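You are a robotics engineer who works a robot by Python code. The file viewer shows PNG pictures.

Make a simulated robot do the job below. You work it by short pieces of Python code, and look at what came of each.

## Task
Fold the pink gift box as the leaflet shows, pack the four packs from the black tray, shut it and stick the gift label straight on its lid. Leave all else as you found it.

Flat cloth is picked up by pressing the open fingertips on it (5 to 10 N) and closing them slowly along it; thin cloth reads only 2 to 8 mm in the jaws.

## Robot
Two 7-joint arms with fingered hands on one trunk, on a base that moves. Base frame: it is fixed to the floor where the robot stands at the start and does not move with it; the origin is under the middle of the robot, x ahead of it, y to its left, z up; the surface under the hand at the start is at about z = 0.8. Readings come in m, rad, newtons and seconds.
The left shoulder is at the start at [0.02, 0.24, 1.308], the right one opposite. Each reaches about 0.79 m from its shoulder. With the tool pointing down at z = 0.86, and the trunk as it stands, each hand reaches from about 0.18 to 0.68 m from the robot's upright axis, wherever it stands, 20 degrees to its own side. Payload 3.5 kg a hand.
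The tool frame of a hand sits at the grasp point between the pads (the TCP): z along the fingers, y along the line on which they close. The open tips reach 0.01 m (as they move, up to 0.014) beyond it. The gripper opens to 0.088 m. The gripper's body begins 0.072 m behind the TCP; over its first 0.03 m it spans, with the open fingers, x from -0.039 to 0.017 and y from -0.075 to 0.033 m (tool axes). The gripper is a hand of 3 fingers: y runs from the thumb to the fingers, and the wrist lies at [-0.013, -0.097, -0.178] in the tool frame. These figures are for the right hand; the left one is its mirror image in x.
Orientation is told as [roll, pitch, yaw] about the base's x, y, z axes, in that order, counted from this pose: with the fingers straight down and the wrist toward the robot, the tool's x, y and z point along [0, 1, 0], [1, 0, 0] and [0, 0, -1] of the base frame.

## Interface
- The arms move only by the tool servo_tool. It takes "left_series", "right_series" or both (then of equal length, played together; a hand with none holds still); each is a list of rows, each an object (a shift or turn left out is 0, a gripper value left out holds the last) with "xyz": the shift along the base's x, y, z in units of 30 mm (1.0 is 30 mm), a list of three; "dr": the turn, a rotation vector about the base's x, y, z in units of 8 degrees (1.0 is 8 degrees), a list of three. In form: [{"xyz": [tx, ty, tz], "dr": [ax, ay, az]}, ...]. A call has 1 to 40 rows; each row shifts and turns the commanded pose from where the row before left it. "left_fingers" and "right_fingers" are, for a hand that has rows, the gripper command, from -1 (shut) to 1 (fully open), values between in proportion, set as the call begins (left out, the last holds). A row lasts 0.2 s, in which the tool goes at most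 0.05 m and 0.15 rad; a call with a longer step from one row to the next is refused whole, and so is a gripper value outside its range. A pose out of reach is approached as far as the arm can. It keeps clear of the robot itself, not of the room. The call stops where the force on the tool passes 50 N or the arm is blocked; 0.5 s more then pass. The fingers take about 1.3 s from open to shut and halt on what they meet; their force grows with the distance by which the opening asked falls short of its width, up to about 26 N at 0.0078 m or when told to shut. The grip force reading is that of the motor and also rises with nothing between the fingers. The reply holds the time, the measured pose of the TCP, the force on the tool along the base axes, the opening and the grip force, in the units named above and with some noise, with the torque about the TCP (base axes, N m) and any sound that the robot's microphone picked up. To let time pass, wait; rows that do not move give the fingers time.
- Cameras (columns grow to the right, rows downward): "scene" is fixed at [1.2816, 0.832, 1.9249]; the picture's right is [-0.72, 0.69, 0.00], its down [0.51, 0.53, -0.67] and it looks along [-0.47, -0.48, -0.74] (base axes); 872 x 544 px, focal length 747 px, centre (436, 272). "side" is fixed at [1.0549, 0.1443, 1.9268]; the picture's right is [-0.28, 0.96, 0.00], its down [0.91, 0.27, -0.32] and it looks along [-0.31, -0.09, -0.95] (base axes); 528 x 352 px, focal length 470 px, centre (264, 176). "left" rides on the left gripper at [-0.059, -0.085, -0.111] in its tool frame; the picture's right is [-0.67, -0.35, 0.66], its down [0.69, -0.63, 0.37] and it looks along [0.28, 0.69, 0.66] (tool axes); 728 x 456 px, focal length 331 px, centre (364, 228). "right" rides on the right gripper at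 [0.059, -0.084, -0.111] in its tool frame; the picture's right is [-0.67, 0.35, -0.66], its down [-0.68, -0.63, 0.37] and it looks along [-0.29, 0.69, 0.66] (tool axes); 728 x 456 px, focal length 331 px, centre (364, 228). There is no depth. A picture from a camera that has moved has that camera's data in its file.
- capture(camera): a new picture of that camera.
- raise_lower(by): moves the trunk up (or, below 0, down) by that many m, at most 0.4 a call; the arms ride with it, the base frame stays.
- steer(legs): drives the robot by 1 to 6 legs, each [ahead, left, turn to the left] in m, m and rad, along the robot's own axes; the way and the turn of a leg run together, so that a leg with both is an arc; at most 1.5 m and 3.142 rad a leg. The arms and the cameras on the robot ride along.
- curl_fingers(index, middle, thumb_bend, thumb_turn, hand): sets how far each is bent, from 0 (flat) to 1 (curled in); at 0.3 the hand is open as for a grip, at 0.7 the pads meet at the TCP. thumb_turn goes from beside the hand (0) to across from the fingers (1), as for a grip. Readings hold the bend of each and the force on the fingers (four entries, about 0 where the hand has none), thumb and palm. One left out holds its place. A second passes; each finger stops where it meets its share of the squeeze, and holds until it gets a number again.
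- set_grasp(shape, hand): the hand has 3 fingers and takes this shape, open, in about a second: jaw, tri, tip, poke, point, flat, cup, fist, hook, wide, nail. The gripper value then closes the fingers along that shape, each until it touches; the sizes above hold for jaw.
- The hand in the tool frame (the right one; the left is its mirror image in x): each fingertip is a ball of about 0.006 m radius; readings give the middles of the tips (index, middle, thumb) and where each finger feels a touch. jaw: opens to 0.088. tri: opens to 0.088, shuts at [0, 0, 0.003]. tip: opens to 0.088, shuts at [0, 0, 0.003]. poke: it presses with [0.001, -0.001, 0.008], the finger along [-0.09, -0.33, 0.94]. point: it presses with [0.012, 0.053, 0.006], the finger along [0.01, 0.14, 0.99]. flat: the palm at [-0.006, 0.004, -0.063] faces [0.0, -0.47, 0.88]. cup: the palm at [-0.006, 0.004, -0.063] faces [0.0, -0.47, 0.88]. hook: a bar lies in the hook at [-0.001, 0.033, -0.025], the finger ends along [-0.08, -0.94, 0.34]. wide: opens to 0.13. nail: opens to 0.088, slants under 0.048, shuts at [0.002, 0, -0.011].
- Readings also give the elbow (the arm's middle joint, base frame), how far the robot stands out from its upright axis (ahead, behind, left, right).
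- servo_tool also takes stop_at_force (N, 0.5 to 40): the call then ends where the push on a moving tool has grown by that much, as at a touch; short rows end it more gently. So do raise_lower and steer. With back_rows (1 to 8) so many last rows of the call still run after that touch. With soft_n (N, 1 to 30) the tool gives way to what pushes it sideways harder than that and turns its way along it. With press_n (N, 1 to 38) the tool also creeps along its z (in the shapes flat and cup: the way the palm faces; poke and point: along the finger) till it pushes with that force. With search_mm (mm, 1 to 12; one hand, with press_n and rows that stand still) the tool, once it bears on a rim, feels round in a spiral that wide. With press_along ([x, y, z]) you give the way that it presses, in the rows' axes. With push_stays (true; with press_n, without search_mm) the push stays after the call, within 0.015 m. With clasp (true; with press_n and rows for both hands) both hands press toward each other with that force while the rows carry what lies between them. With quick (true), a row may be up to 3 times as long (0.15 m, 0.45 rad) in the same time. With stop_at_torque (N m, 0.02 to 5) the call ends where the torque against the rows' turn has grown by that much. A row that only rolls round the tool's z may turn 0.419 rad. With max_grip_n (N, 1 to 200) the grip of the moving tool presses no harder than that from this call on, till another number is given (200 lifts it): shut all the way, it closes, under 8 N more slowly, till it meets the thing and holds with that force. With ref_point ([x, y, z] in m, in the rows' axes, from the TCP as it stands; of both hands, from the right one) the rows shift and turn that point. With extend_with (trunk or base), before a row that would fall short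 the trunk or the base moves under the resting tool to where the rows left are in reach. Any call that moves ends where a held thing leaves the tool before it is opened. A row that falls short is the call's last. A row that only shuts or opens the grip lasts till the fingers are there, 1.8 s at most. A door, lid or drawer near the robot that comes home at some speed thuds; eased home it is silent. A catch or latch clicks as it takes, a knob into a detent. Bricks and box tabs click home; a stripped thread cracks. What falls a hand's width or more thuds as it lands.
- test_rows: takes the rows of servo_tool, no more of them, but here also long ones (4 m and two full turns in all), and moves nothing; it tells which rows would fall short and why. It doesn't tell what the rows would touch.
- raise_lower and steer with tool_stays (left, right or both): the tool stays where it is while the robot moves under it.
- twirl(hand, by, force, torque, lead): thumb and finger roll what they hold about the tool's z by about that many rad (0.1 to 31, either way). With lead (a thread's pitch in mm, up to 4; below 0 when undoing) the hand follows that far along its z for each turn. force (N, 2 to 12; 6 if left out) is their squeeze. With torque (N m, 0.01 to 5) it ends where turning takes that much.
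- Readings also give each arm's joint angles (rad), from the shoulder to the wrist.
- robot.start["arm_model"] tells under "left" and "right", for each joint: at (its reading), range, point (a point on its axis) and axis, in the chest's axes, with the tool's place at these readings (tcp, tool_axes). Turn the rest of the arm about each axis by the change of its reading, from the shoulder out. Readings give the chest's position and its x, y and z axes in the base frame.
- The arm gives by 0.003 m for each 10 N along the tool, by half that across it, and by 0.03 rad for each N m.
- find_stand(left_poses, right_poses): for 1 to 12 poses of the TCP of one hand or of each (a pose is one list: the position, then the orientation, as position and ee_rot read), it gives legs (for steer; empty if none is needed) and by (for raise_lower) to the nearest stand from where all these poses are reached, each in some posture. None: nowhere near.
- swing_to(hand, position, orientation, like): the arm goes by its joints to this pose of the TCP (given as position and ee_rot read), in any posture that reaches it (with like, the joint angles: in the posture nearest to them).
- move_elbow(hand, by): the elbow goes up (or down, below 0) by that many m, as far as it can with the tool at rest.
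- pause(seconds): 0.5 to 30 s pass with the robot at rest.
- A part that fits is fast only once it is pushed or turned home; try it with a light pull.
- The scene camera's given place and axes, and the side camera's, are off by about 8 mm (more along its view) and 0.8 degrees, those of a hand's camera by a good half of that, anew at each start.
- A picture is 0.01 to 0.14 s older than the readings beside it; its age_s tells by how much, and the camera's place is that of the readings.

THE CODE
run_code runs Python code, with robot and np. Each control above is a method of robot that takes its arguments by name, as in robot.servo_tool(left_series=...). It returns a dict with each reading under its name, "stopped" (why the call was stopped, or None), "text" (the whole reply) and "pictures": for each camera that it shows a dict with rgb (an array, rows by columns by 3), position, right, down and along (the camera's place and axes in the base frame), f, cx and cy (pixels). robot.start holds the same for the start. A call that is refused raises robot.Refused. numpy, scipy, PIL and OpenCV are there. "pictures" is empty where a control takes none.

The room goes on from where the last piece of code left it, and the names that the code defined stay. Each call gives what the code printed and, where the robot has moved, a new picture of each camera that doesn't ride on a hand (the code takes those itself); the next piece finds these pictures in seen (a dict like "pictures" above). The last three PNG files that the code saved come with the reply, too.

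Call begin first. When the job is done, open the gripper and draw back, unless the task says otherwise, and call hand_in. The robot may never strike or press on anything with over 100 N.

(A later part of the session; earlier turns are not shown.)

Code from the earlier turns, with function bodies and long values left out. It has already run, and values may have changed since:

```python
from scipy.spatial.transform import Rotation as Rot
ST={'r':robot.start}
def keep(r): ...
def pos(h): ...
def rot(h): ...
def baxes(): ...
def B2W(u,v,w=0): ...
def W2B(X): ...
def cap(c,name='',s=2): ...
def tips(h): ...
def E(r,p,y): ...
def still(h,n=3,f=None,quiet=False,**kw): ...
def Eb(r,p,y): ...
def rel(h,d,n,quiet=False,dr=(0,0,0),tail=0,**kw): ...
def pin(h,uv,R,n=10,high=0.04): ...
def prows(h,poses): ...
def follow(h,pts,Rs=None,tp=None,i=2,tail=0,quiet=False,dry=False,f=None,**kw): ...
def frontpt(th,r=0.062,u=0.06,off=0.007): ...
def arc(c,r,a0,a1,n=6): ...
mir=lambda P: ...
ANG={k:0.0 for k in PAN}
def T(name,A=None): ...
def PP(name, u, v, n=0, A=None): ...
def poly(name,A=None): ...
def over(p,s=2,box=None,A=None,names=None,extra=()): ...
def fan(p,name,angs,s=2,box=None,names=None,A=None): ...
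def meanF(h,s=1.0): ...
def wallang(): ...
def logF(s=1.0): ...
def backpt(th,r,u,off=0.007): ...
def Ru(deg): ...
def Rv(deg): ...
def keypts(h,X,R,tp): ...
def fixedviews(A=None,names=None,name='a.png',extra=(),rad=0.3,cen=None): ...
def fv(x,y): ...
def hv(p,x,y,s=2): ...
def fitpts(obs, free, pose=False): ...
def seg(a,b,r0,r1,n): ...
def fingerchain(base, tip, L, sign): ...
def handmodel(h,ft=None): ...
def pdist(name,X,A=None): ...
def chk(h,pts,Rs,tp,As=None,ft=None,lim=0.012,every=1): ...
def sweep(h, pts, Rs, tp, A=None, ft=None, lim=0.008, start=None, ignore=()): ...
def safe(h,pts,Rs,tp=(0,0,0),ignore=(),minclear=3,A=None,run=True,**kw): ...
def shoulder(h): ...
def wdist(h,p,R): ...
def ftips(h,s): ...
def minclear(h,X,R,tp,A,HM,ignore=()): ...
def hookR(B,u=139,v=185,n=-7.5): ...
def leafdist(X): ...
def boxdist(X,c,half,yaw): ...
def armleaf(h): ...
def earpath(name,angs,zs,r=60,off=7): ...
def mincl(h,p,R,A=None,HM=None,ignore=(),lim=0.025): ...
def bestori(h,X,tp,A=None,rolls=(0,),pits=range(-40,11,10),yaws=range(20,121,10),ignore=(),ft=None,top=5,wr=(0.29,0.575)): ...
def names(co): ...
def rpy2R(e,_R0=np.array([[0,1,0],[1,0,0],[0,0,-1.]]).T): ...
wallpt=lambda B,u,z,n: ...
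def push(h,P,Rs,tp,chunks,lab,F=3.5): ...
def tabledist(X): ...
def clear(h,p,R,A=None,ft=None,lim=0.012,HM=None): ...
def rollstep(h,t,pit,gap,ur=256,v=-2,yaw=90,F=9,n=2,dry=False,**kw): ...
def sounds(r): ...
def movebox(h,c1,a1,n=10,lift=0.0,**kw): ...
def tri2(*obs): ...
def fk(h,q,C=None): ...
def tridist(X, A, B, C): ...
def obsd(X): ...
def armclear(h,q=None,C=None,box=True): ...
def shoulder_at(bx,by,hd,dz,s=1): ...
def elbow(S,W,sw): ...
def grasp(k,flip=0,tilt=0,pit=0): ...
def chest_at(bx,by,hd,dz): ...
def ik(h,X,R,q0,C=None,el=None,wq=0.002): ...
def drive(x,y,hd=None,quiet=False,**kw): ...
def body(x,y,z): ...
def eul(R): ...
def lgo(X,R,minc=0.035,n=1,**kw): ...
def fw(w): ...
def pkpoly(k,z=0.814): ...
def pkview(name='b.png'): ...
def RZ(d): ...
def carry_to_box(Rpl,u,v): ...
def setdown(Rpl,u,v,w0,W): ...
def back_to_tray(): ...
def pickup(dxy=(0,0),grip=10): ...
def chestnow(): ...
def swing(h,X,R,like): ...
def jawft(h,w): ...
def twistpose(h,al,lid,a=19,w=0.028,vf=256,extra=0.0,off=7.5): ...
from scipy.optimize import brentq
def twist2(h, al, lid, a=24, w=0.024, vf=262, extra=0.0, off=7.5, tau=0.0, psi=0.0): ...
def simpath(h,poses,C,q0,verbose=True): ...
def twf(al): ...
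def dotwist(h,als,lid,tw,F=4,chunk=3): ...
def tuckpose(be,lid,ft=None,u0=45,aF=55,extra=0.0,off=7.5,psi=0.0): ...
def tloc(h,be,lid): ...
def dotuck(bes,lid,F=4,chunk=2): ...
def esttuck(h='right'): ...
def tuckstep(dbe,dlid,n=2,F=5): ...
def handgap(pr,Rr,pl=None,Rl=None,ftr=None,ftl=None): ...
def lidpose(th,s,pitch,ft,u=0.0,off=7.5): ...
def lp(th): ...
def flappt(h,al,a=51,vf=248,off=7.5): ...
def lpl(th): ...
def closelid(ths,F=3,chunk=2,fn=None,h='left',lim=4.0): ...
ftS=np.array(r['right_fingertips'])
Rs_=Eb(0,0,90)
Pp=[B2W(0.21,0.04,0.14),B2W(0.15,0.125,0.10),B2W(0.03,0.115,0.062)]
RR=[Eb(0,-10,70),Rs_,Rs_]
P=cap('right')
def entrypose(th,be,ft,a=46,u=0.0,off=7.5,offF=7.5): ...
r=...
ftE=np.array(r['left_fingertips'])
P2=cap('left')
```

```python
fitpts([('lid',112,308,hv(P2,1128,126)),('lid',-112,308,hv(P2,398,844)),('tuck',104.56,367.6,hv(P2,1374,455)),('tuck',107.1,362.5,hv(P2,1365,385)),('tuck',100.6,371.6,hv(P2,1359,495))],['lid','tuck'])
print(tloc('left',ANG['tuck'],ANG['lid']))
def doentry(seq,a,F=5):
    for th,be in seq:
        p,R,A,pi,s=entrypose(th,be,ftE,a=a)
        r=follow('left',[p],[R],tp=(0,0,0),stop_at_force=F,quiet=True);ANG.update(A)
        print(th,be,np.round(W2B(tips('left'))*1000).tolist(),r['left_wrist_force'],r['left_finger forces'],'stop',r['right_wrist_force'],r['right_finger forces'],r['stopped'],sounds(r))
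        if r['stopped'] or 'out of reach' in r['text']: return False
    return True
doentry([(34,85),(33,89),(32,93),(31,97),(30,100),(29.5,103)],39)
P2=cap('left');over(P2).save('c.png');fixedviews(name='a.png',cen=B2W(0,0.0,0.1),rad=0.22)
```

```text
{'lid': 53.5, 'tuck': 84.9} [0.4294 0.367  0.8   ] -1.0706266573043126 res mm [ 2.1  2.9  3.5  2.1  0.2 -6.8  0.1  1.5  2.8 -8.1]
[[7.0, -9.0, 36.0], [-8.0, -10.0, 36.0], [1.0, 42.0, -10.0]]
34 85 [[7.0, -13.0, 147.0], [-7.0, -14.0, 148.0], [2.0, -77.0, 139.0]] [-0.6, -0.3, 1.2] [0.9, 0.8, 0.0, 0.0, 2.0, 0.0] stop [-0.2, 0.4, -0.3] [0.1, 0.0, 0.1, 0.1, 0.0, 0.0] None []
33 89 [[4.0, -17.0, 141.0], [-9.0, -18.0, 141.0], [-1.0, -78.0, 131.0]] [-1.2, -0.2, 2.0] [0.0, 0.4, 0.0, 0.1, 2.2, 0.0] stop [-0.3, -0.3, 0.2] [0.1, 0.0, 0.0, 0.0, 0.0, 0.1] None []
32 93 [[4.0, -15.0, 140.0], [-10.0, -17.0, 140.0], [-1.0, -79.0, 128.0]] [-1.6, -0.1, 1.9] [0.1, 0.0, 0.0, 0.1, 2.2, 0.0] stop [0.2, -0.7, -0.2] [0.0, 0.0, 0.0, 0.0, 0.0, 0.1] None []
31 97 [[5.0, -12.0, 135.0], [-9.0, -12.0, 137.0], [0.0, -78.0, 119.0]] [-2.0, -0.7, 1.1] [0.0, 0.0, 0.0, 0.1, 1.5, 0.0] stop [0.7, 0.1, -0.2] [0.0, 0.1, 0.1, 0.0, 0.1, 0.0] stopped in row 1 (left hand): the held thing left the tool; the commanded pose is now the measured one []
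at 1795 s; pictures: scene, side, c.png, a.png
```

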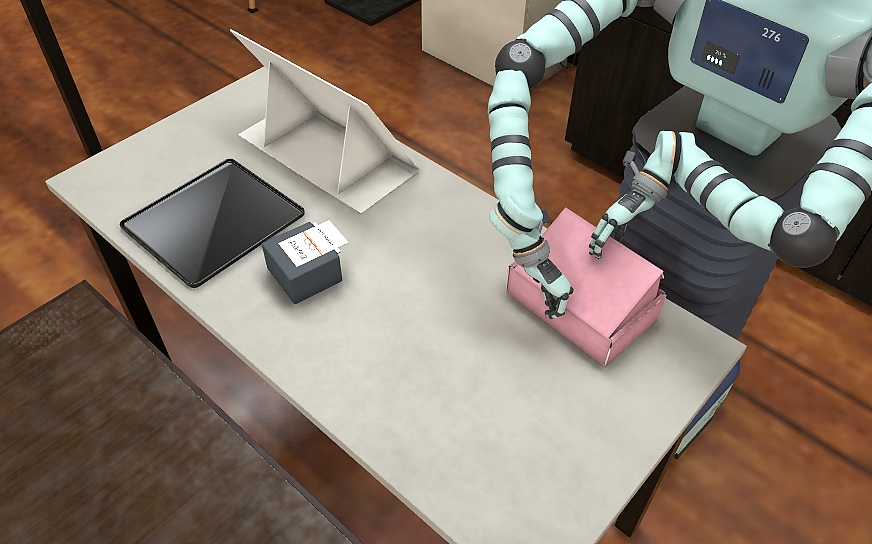

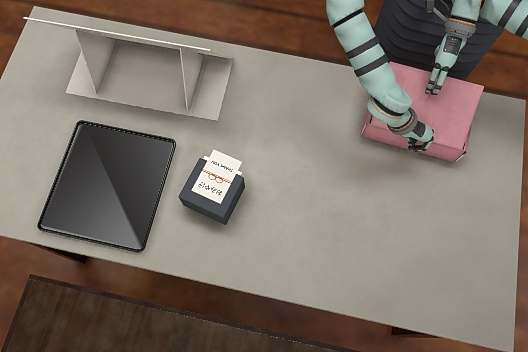

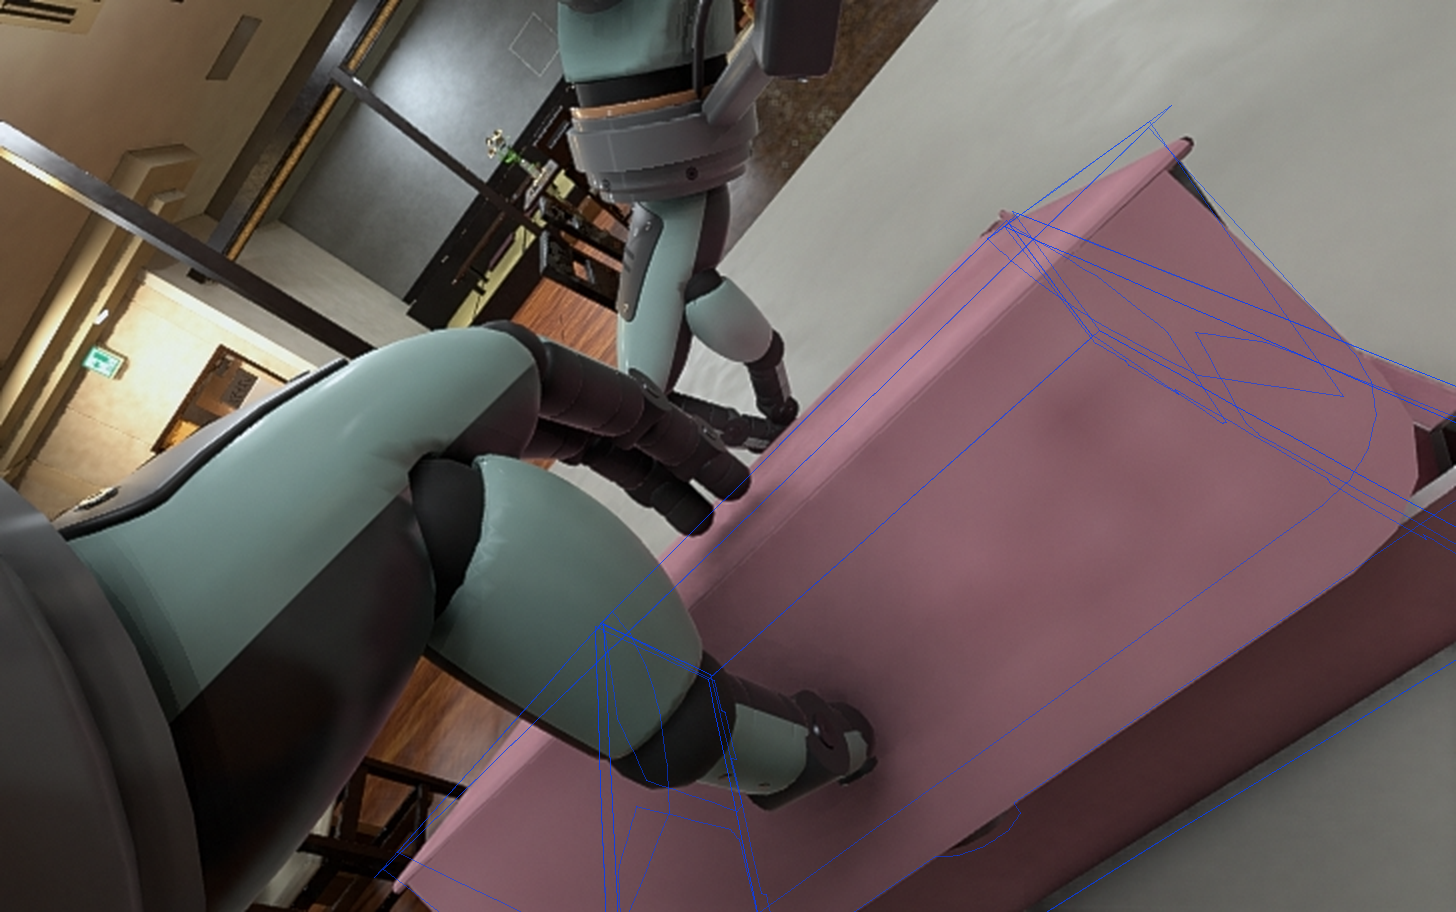

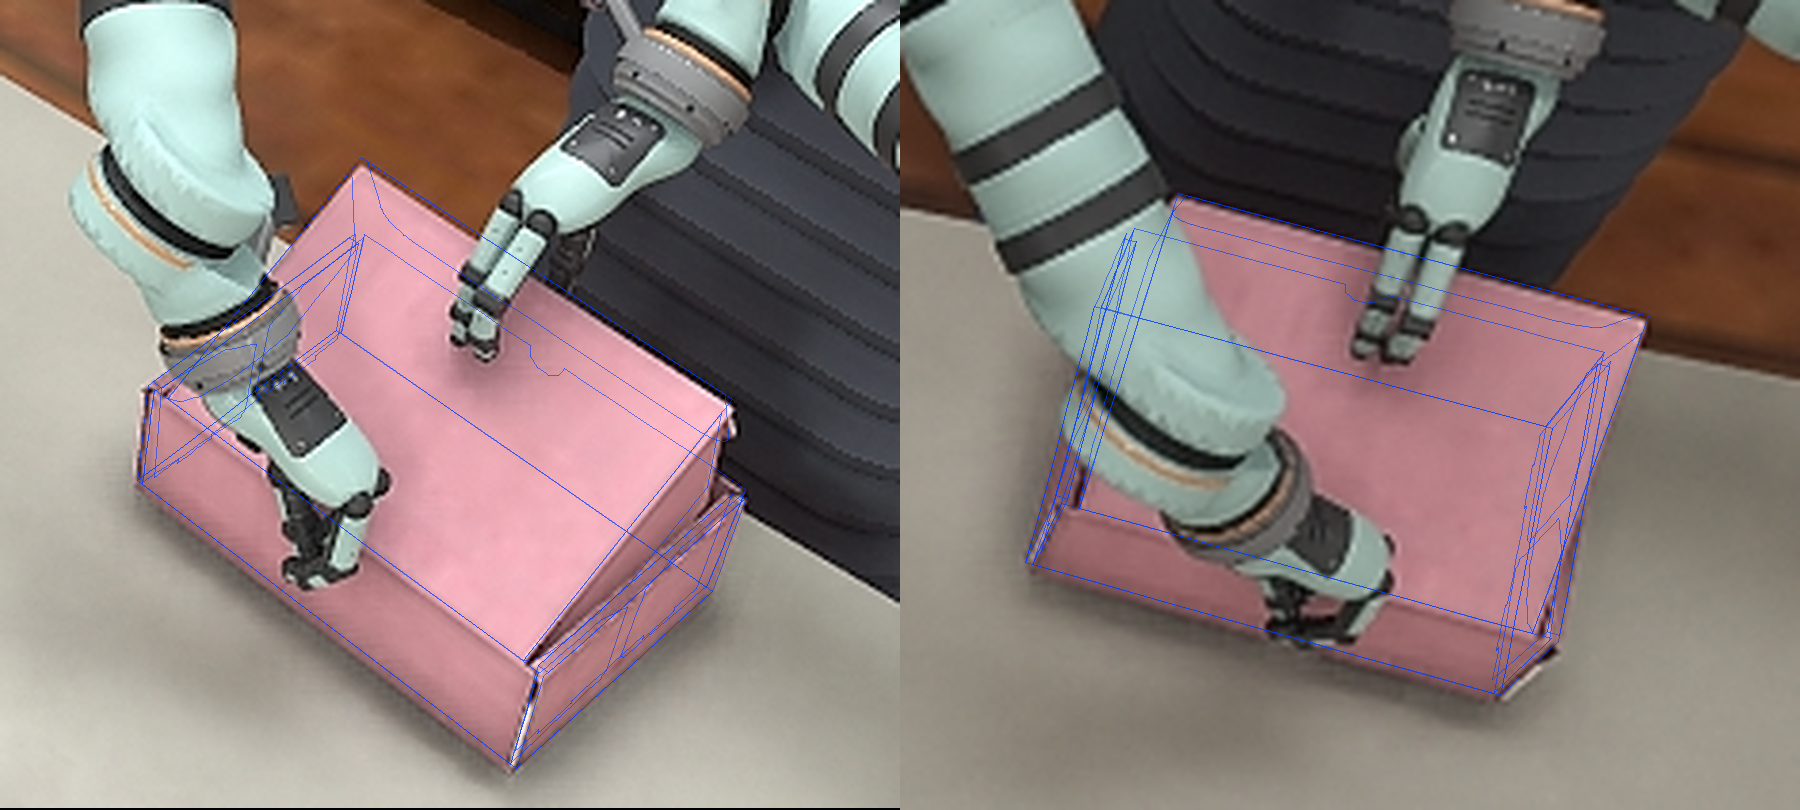

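```python
def relpts():
    return 'tip outer',np.round(W2B(PP('tuck',0,375,-1.5))*1000,1),'wall inner top',np.round(W2B(PP('F',20,-152.5,1.5))*1000,1)
fitpts([('lid',112,308,hv(P2,1188,141)),('lid',-112,308,hv(P2,398,888)),('lid',-112,308,fv(731,409)),('lid',112,308,fv(362,163)),('lid',-112,308,fv(1646,320)),('lid',112,308,fv(1178,197)),
 ('tuck',95.6,374.1,hv(P2,1396,535)),('tuck',90,375,hv(P2,1355,573)),('tuck',104.56,367.6,hv(P2,1418,465)),
 ('base',-124.5,79.5,fv(510,771)),('base',124.5,79.5,fv(138,487)),('base',124.5,79.5,fv(1029,569)),('base',-124.5,79.5,fv(1500,700)),('SR',198,79.5,hv(P2,1002,213))],['lid','tuck'],pose=True)
print(tloc('left',ANG['tuck'],ANG['lid']),relpts());print(np.round(W2B(tips('right'))*1000,1).tolist())
over(P2).save('c.png')
```

```text
{'lid': 61.3, 'tuck': 87.6} [0.4318 0.3687 0.8   ] -1.4034374129152858 res mm [-0.3  1.9 -0.7  0.6  1.3  0.8  1.7  2.4  0.3  2.   1.   1.1 -0.2 -1.3  2.4 -3.8  0.6 -0.8  2.1  1.5 -0.5 -1.8 -0.8 -1.4  0.9  1.   2.1  0. ]
[[7.0, -12.0, 44.0], [-7.0, -13.0, 43.0], [2.0, 36.0, -5.0]] ('tip outer', array([  0. , -93.6,  90.6]), 'wall inner top', array([ 20. , -82.5,  74. ]))
[[4.5, 88.1, 62.7], [1.1, 103.8, 62.0], [-2.1, 94.5, 64.1]]
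at 1795 s; pictures: c.png
```

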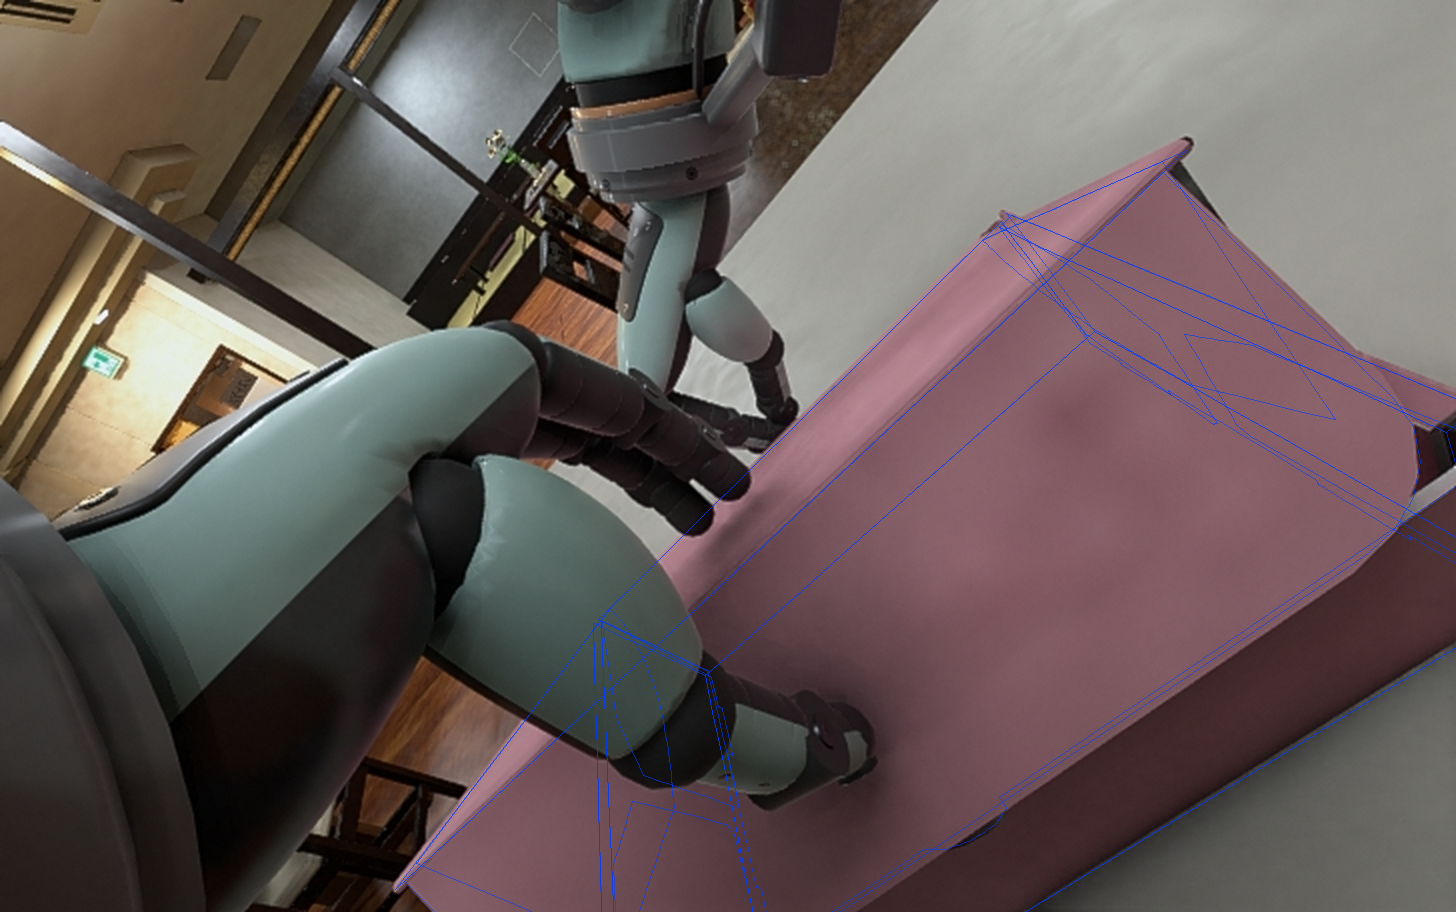

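```python
U,V,W=baxes()
for k in range(4):
    r=rel('left',V*0.0033,1,quiet=True,stop_at_force=5)
    print(np.round(W2B(tips('left'))*1000).tolist(),r['left_wrist_force'],r['left_finger forces'],'stop',r['right_wrist_force'],r['right_finger forces'],r['stopped'],sounds(r))
ANG['tuck']=101;ANG['lid']=60.5
P2=cap('left');over(P2).save('c.png');fixedviews(name='a.png',cen=B2W(0,0.0,0.1),rad=0.22)
```

```text
[[6.0, -13.0, 137.0], [-7.0, -13.0, 139.0], [2.0, -82.0, 123.0]] [-2.4, 0.5, 1.4] [0.0, 0.0, 0.1, 0.0, 2.5, 0.0] stop [1.2, -0.1, 0.3] [0.0, 0.0, 0.1, 0.0, 0.1, 0.0] None []
[[6.0, -9.0, 137.0], [-7.0, -10.0, 139.0], [1.0, -78.0, 123.0]] [-2.9, 0.4, 1.4] [0.0, 0.0, 0.1, 0.1, 3.4, 0.0] stop [0.8, 0.4, 0.2] [0.0, 0.0, 0.1, 0.0, 0.1, 0.1] None []
[[6.0, -4.0, 136.0], [-7.0, -5.0, 138.0], [2.0, -72.0, 122.0]] [-3.9, 0.9, 2.2] [0.0, 0.0, 0.1, 0.0, 4.2, 0.0] stop [2.3, -0.9, -0.3] [0.0, 0.0, 0.1, 0.0, 0.0, 0.0] None []
[[7.0, -1.0, 136.0], [-7.0, -2.0, 138.0], [3.0, -69.0, 122.0]] [-4.7, 0.7, 2.2] [0.0, 0.1, 0.1, 0.0, 4.7, 0.0] stop [2.6, -0.1, 0.0] [0.1, 0.0, 0.1, 0.0, 0.0, 0.0] None []
at 1798 s; pictures: scene, side, c.png, a.png
```

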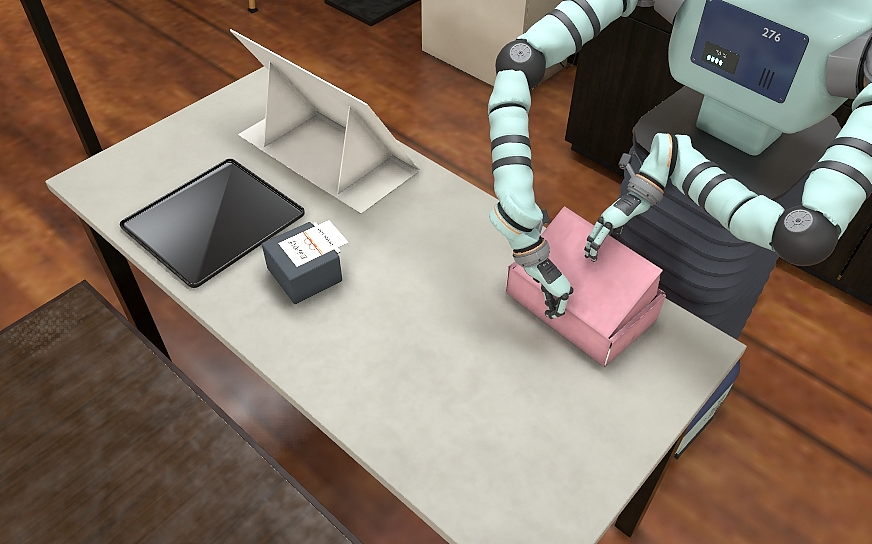

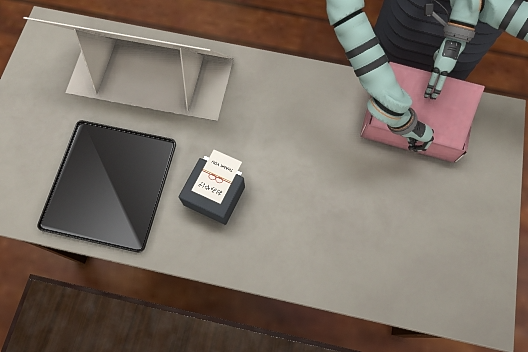

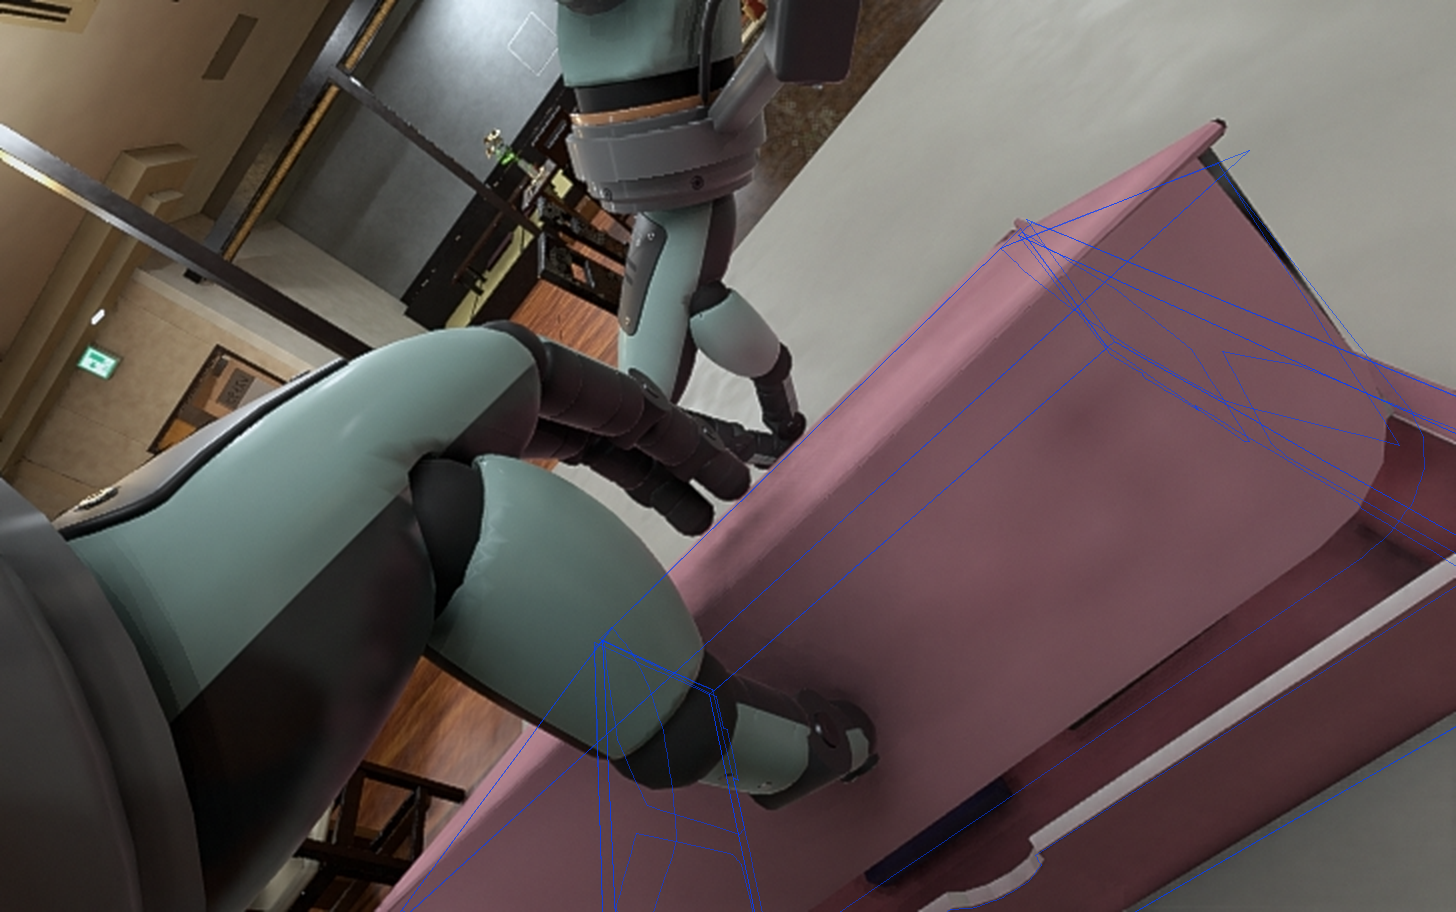

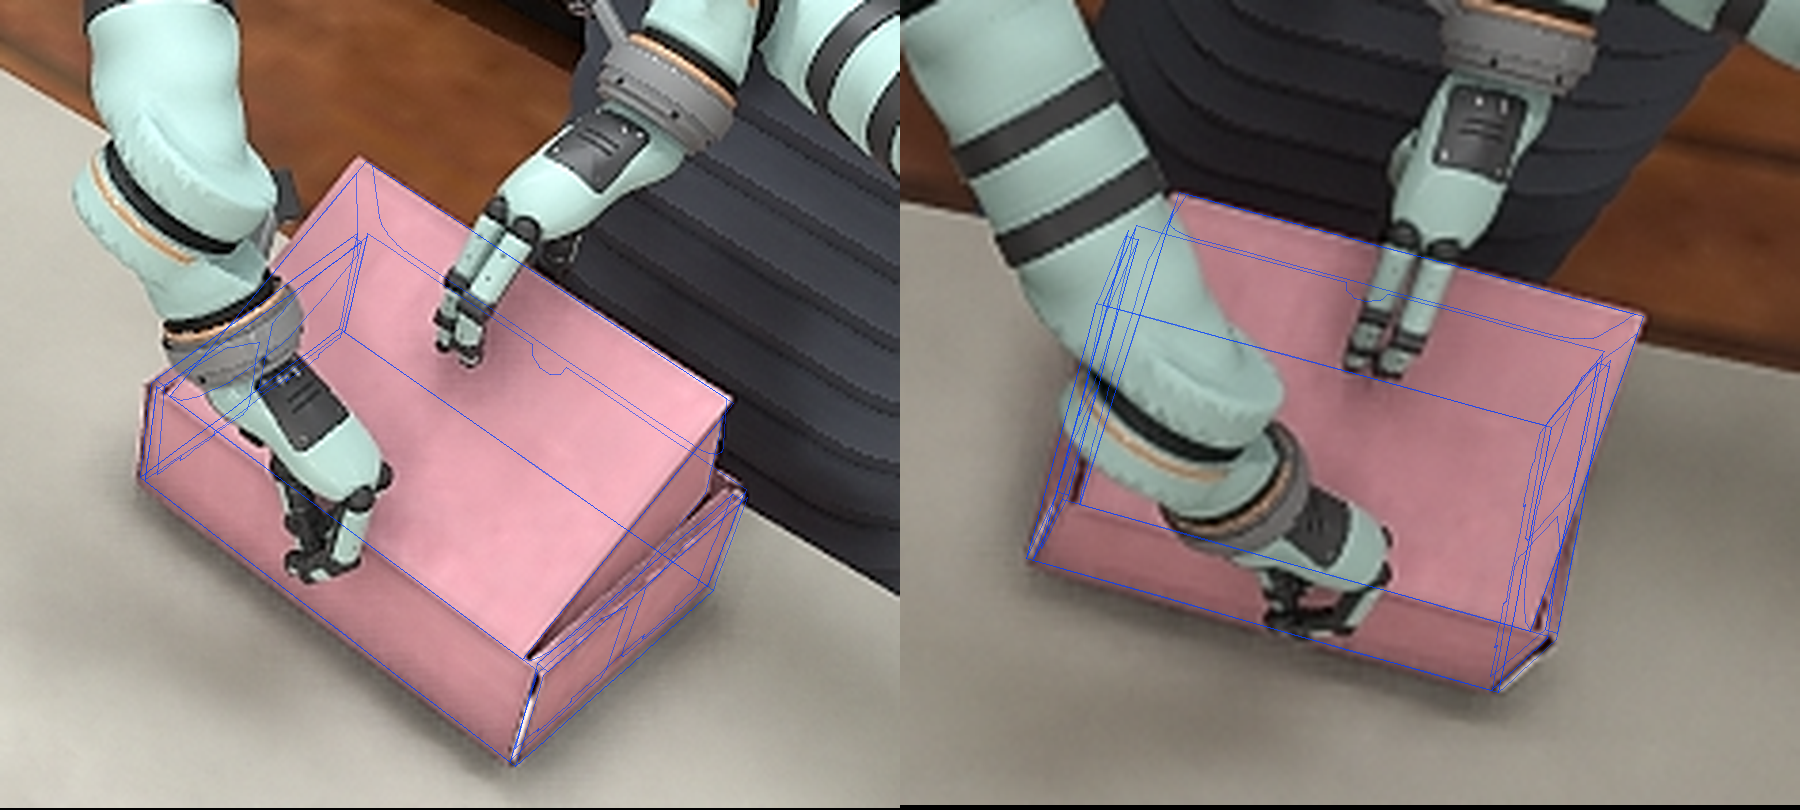

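```python
fitpts([('lid',112,308,hv(P2,1221,124)),('lid',-112,308,fv(731,400)),('lid',112,308,fv(360,157)),('lid',-112,308,fv(1645,316)),('lid',112,308,fv(1178,194)),
 ('tuck',95.6,374.1,hv(P2,1345,526)),('tuck',100.6,371.6,hv(P2,1367,493)),('tuck',104.56,367.6,hv(P2,1384,462)),
 ('base',-124.5,79.5,fv(513,768)),('base',124.5,79.5,fv(138,486)),('base',124.5,79.5,fv(1029,563)),('base',-124.5,79.5,fv(1498,696)),('SR',198,79.5,hv(P2,1019,221)),('F',11,-152.5,hv(P2,1034,843)),('F',-11,-152.5,hv(P2,947,897))],['lid','tuck','F'],pose=True)
print(tloc('left',ANG['tuck'],ANG['lid']),relpts())
```

```text
{'lid': 59.6, 'tuck': 103.9, 'F': 86.9} [0.4335 0.3695 0.8   ] -1.2008500028828835 res mm [-0.   2.9  1.   1.9  2.1  2.5  0.6  1.7  1.   1.   2.2 -3.7  1.8 -2.8  0.3 -2.9  1.5  0.8  0.6 -2.7 -0.6 -0.4  1.2 -0.2  0.7 -0.  -1.8  0.6 -0.8
  0.7]
[[8.0, 1.0, 55.0], [-6.0, -1.0, 54.0], [3.0, 32.0, -6.0]] ('tip outer', array([ -0. , -75.9,  87.5]), 'wall inner top', array([ 20., -82.,  74.]))
at 1798 s; pictures: none, as the robot has not moved
```

```python
def hingestep(h,d,F=4,n=1):
    U=baxes()[0];hinge=PP('lid',0,152.5);p0,Rh=pos(h),rot(h);P=[];RR=[]
    for t in np.linspace(0,1,n+1)[1:]:
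        Q=Rot.from_rotvec(U*np.radians(d*t)).as_matrix();P.append(hinge+Q@(p0-hinge));RR.append(Q@Rh)
    r=follow(h,P,RR,tp=(0,0,0),stop_at_force=F,quiet=True);ANG['lid']+=d;o='right' if h=='left' else 'left'
    print(round(90-ANG['lid']-0.5,1),np.round(W2B(tips(h))*1000).tolist(),r[h+'_wrist_force'],r[h+'_finger forces'],o,r[o+'_wrist_force'],r['stopped'],sounds(r));return r
for k in range(4):
    r=hingestep('left',3,n=2)
    if r['stopped']: break
P2=cap('left');over(P2).save('c.png');fixedviews(name='a.png',cen=B2W(0,0.0,0.1),rad=0.22)
```

```text
26.9 [[8.0, -5.0, 132.0], [-5.0, -6.0, 134.0], [4.0, -71.0, 114.0]] [-3.7, 0.3, 2.7] [0.0, 0.0, 0.1, 0.0, 4.7, 0.1] right [2.0, 0.2, -0.2] None []
23.9 [[9.0, -9.0, 127.0], [-4.0, -10.0, 129.0], [5.0, -75.0, 106.0]] [-3.6, -0.1, 2.4] [0.1, 0.0, 0.0, 0.1, 4.0, 0.0] right [3.6, 0.8, 0.4] None []
20.9 [[8.0, -12.0, 123.0], [-6.0, -13.0, 125.0], [4.0, -76.0, 99.0]] [-3.8, -0.3, 1.3] [0.1, 0.0, 0.0, 0.0, 3.4, 0.0] right [3.3, -0.6, 0.1] None []
17.9 [[9.0, -14.0, 119.0], [-5.0, -15.0, 121.0], [4.0, -76.0, 91.0]] [-2.6, -0.9, 0.9] [0.1, 0.1, 0.1, 0.1, 3.0, 0.1] right [2.9, -0.2, -0.4] None []
at 1801 s; pictures: scene, side, c.png, a.png
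```

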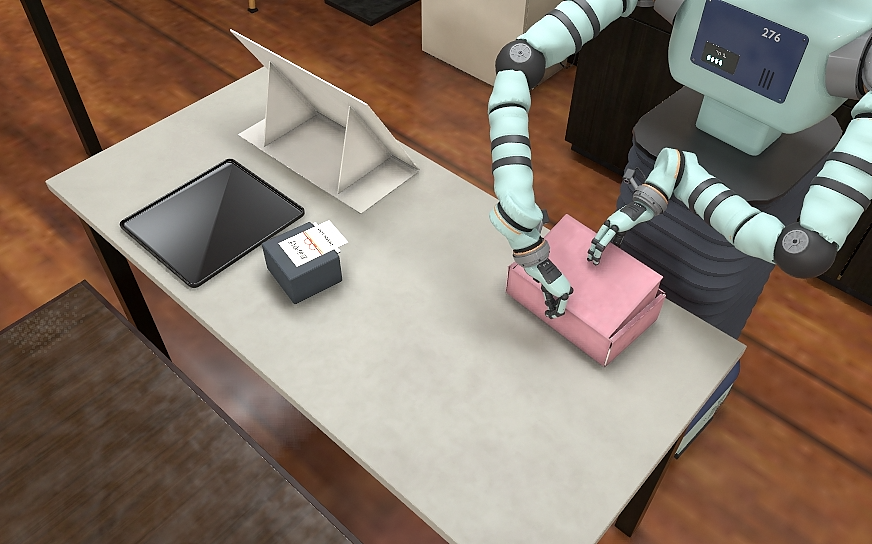

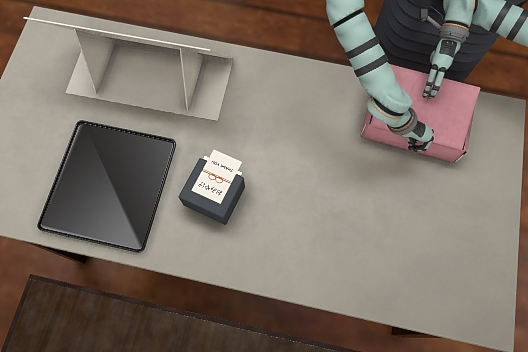

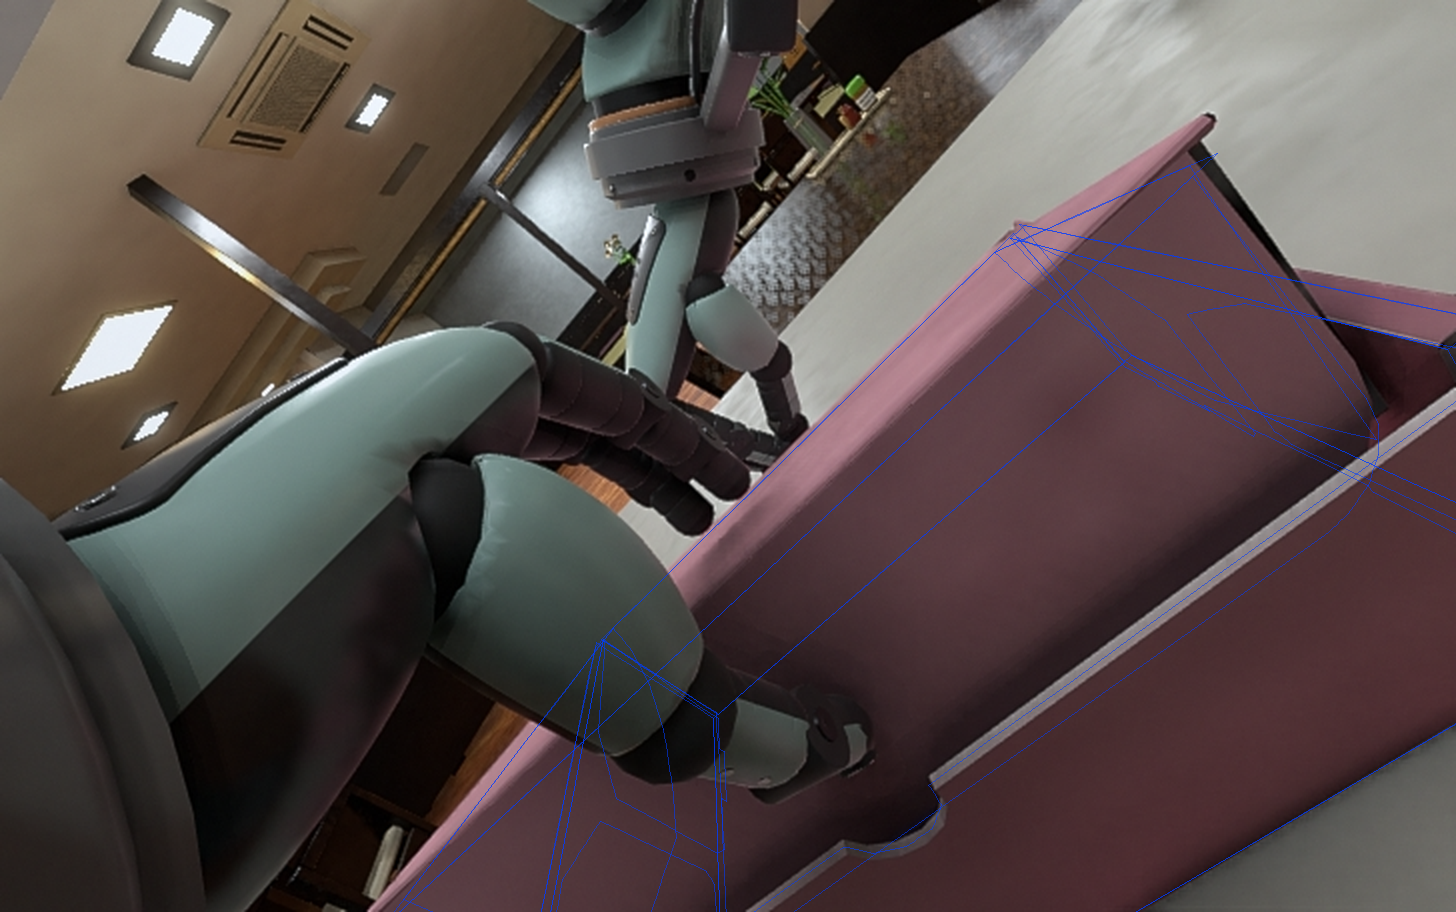

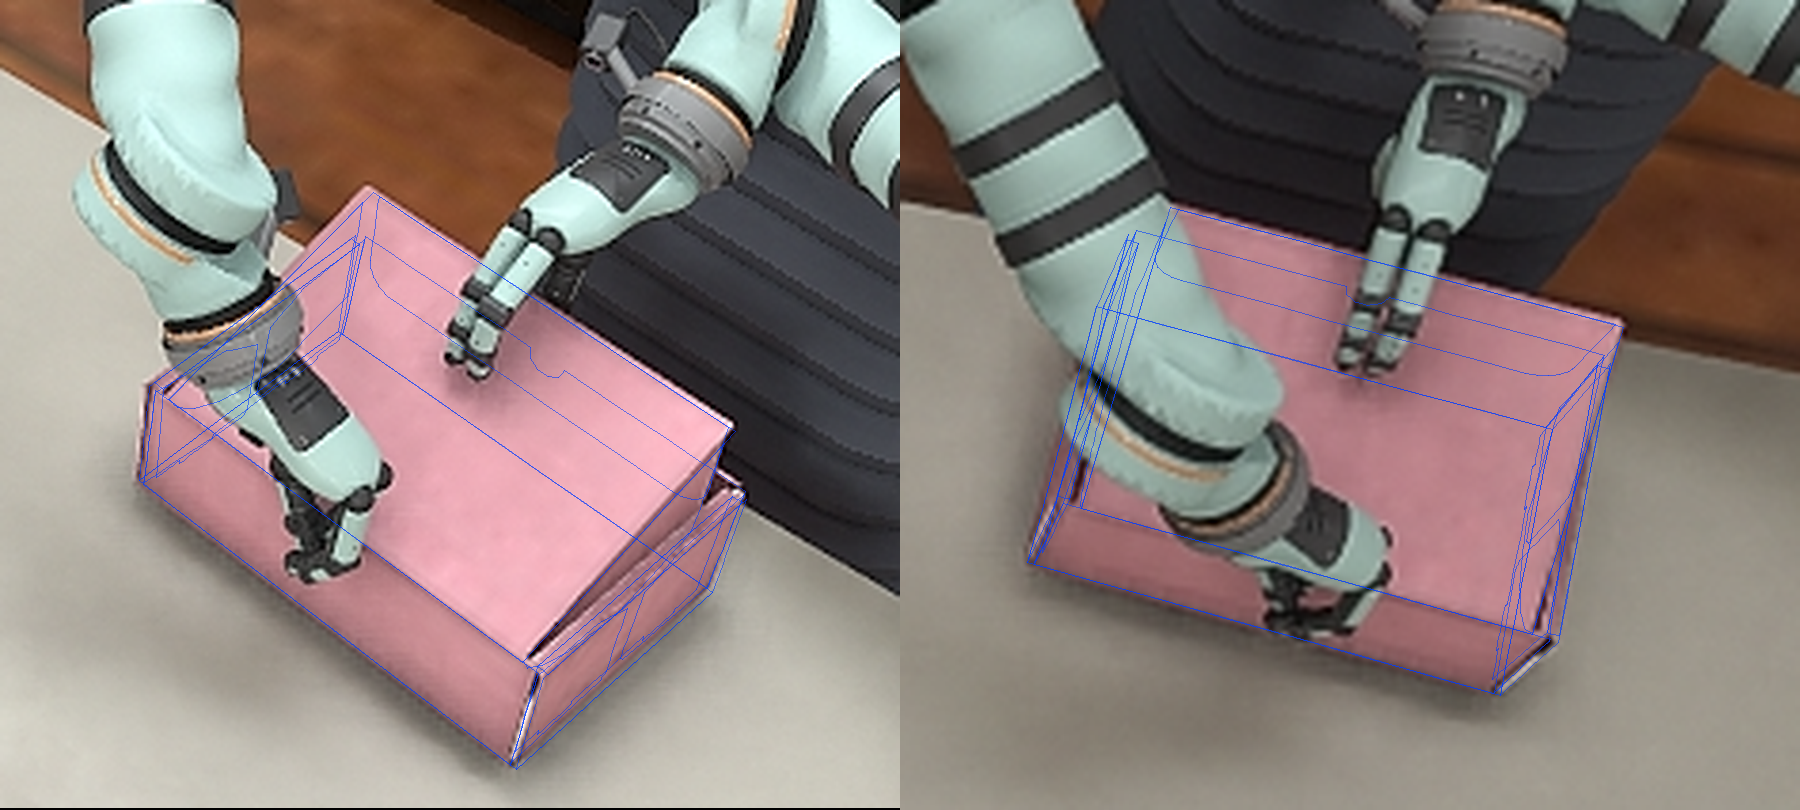

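```python
ANG['lid']=69.5
th0=tips('left')[2];R1=Rot.from_rotvec(-U*np.radians(5)).as_matrix()@rot('left')
r=follow('left',[th0],[R1],tp=np.array(ST['r']['left_fingertips'][2]),stop_at_force=4,quiet=True)
print(np.round(W2B(tips('left'))*1000).tolist(),r['left_finger forces'],r['stopped'])
for k in range(3):
    r=rel('left',-V*0.005+W*0.0008,1,quiet=True,stop_at_force=5)
    print(np.round(W2B(tips('left'))*1000).tolist(),r['left_wrist_force'],r['left_finger forces'],r['right_wrist_force'],r['stopped'],sounds(r))
ANG['tuck']=97;ANG['lid']=72
P2=cap('left');over(P2).save('c.png');fixedviews(name='a.png',cen=B2W(0,0.0,0.1),rad=0.22)
```

```text
[[7.0, -12.0, 113.0], [-7.0, -13.0, 115.0], [2.0, -76.0, 90.0]] [0.1, 0.1, 0.0, 0.1, 3.4, 0.0] None
[[7.0, -15.0, 114.0], [-7.0, -15.0, 116.0], [3.0, -79.0, 91.0]] [-2.3, -0.4, 1.0] [0.1, 0.0, 0.0, 0.1, 2.3, 0.0] [2.6, 0.8, -0.5] None []
[[9.0, -19.0, 115.0], [-4.0, -19.0, 116.0], [5.0, -83.0, 93.0]] [0.2, -0.1, 1.6] [0.7, 0.9, 0.0, 0.0, 0.3, 0.0] [1.0, -0.3, 0.5] None []
[[8.0, -26.0, 116.0], [-6.0, -24.0, 116.0], [3.0, -89.0, 93.0]] [1.2, -0.1, 1.9] [1.0, 1.3, 0.0, 0.1, 0.0, 0.0] [-0.9, 0.0, 0.1] None []
at 1804 s; pictures: scene, side, c.png, a.png
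```

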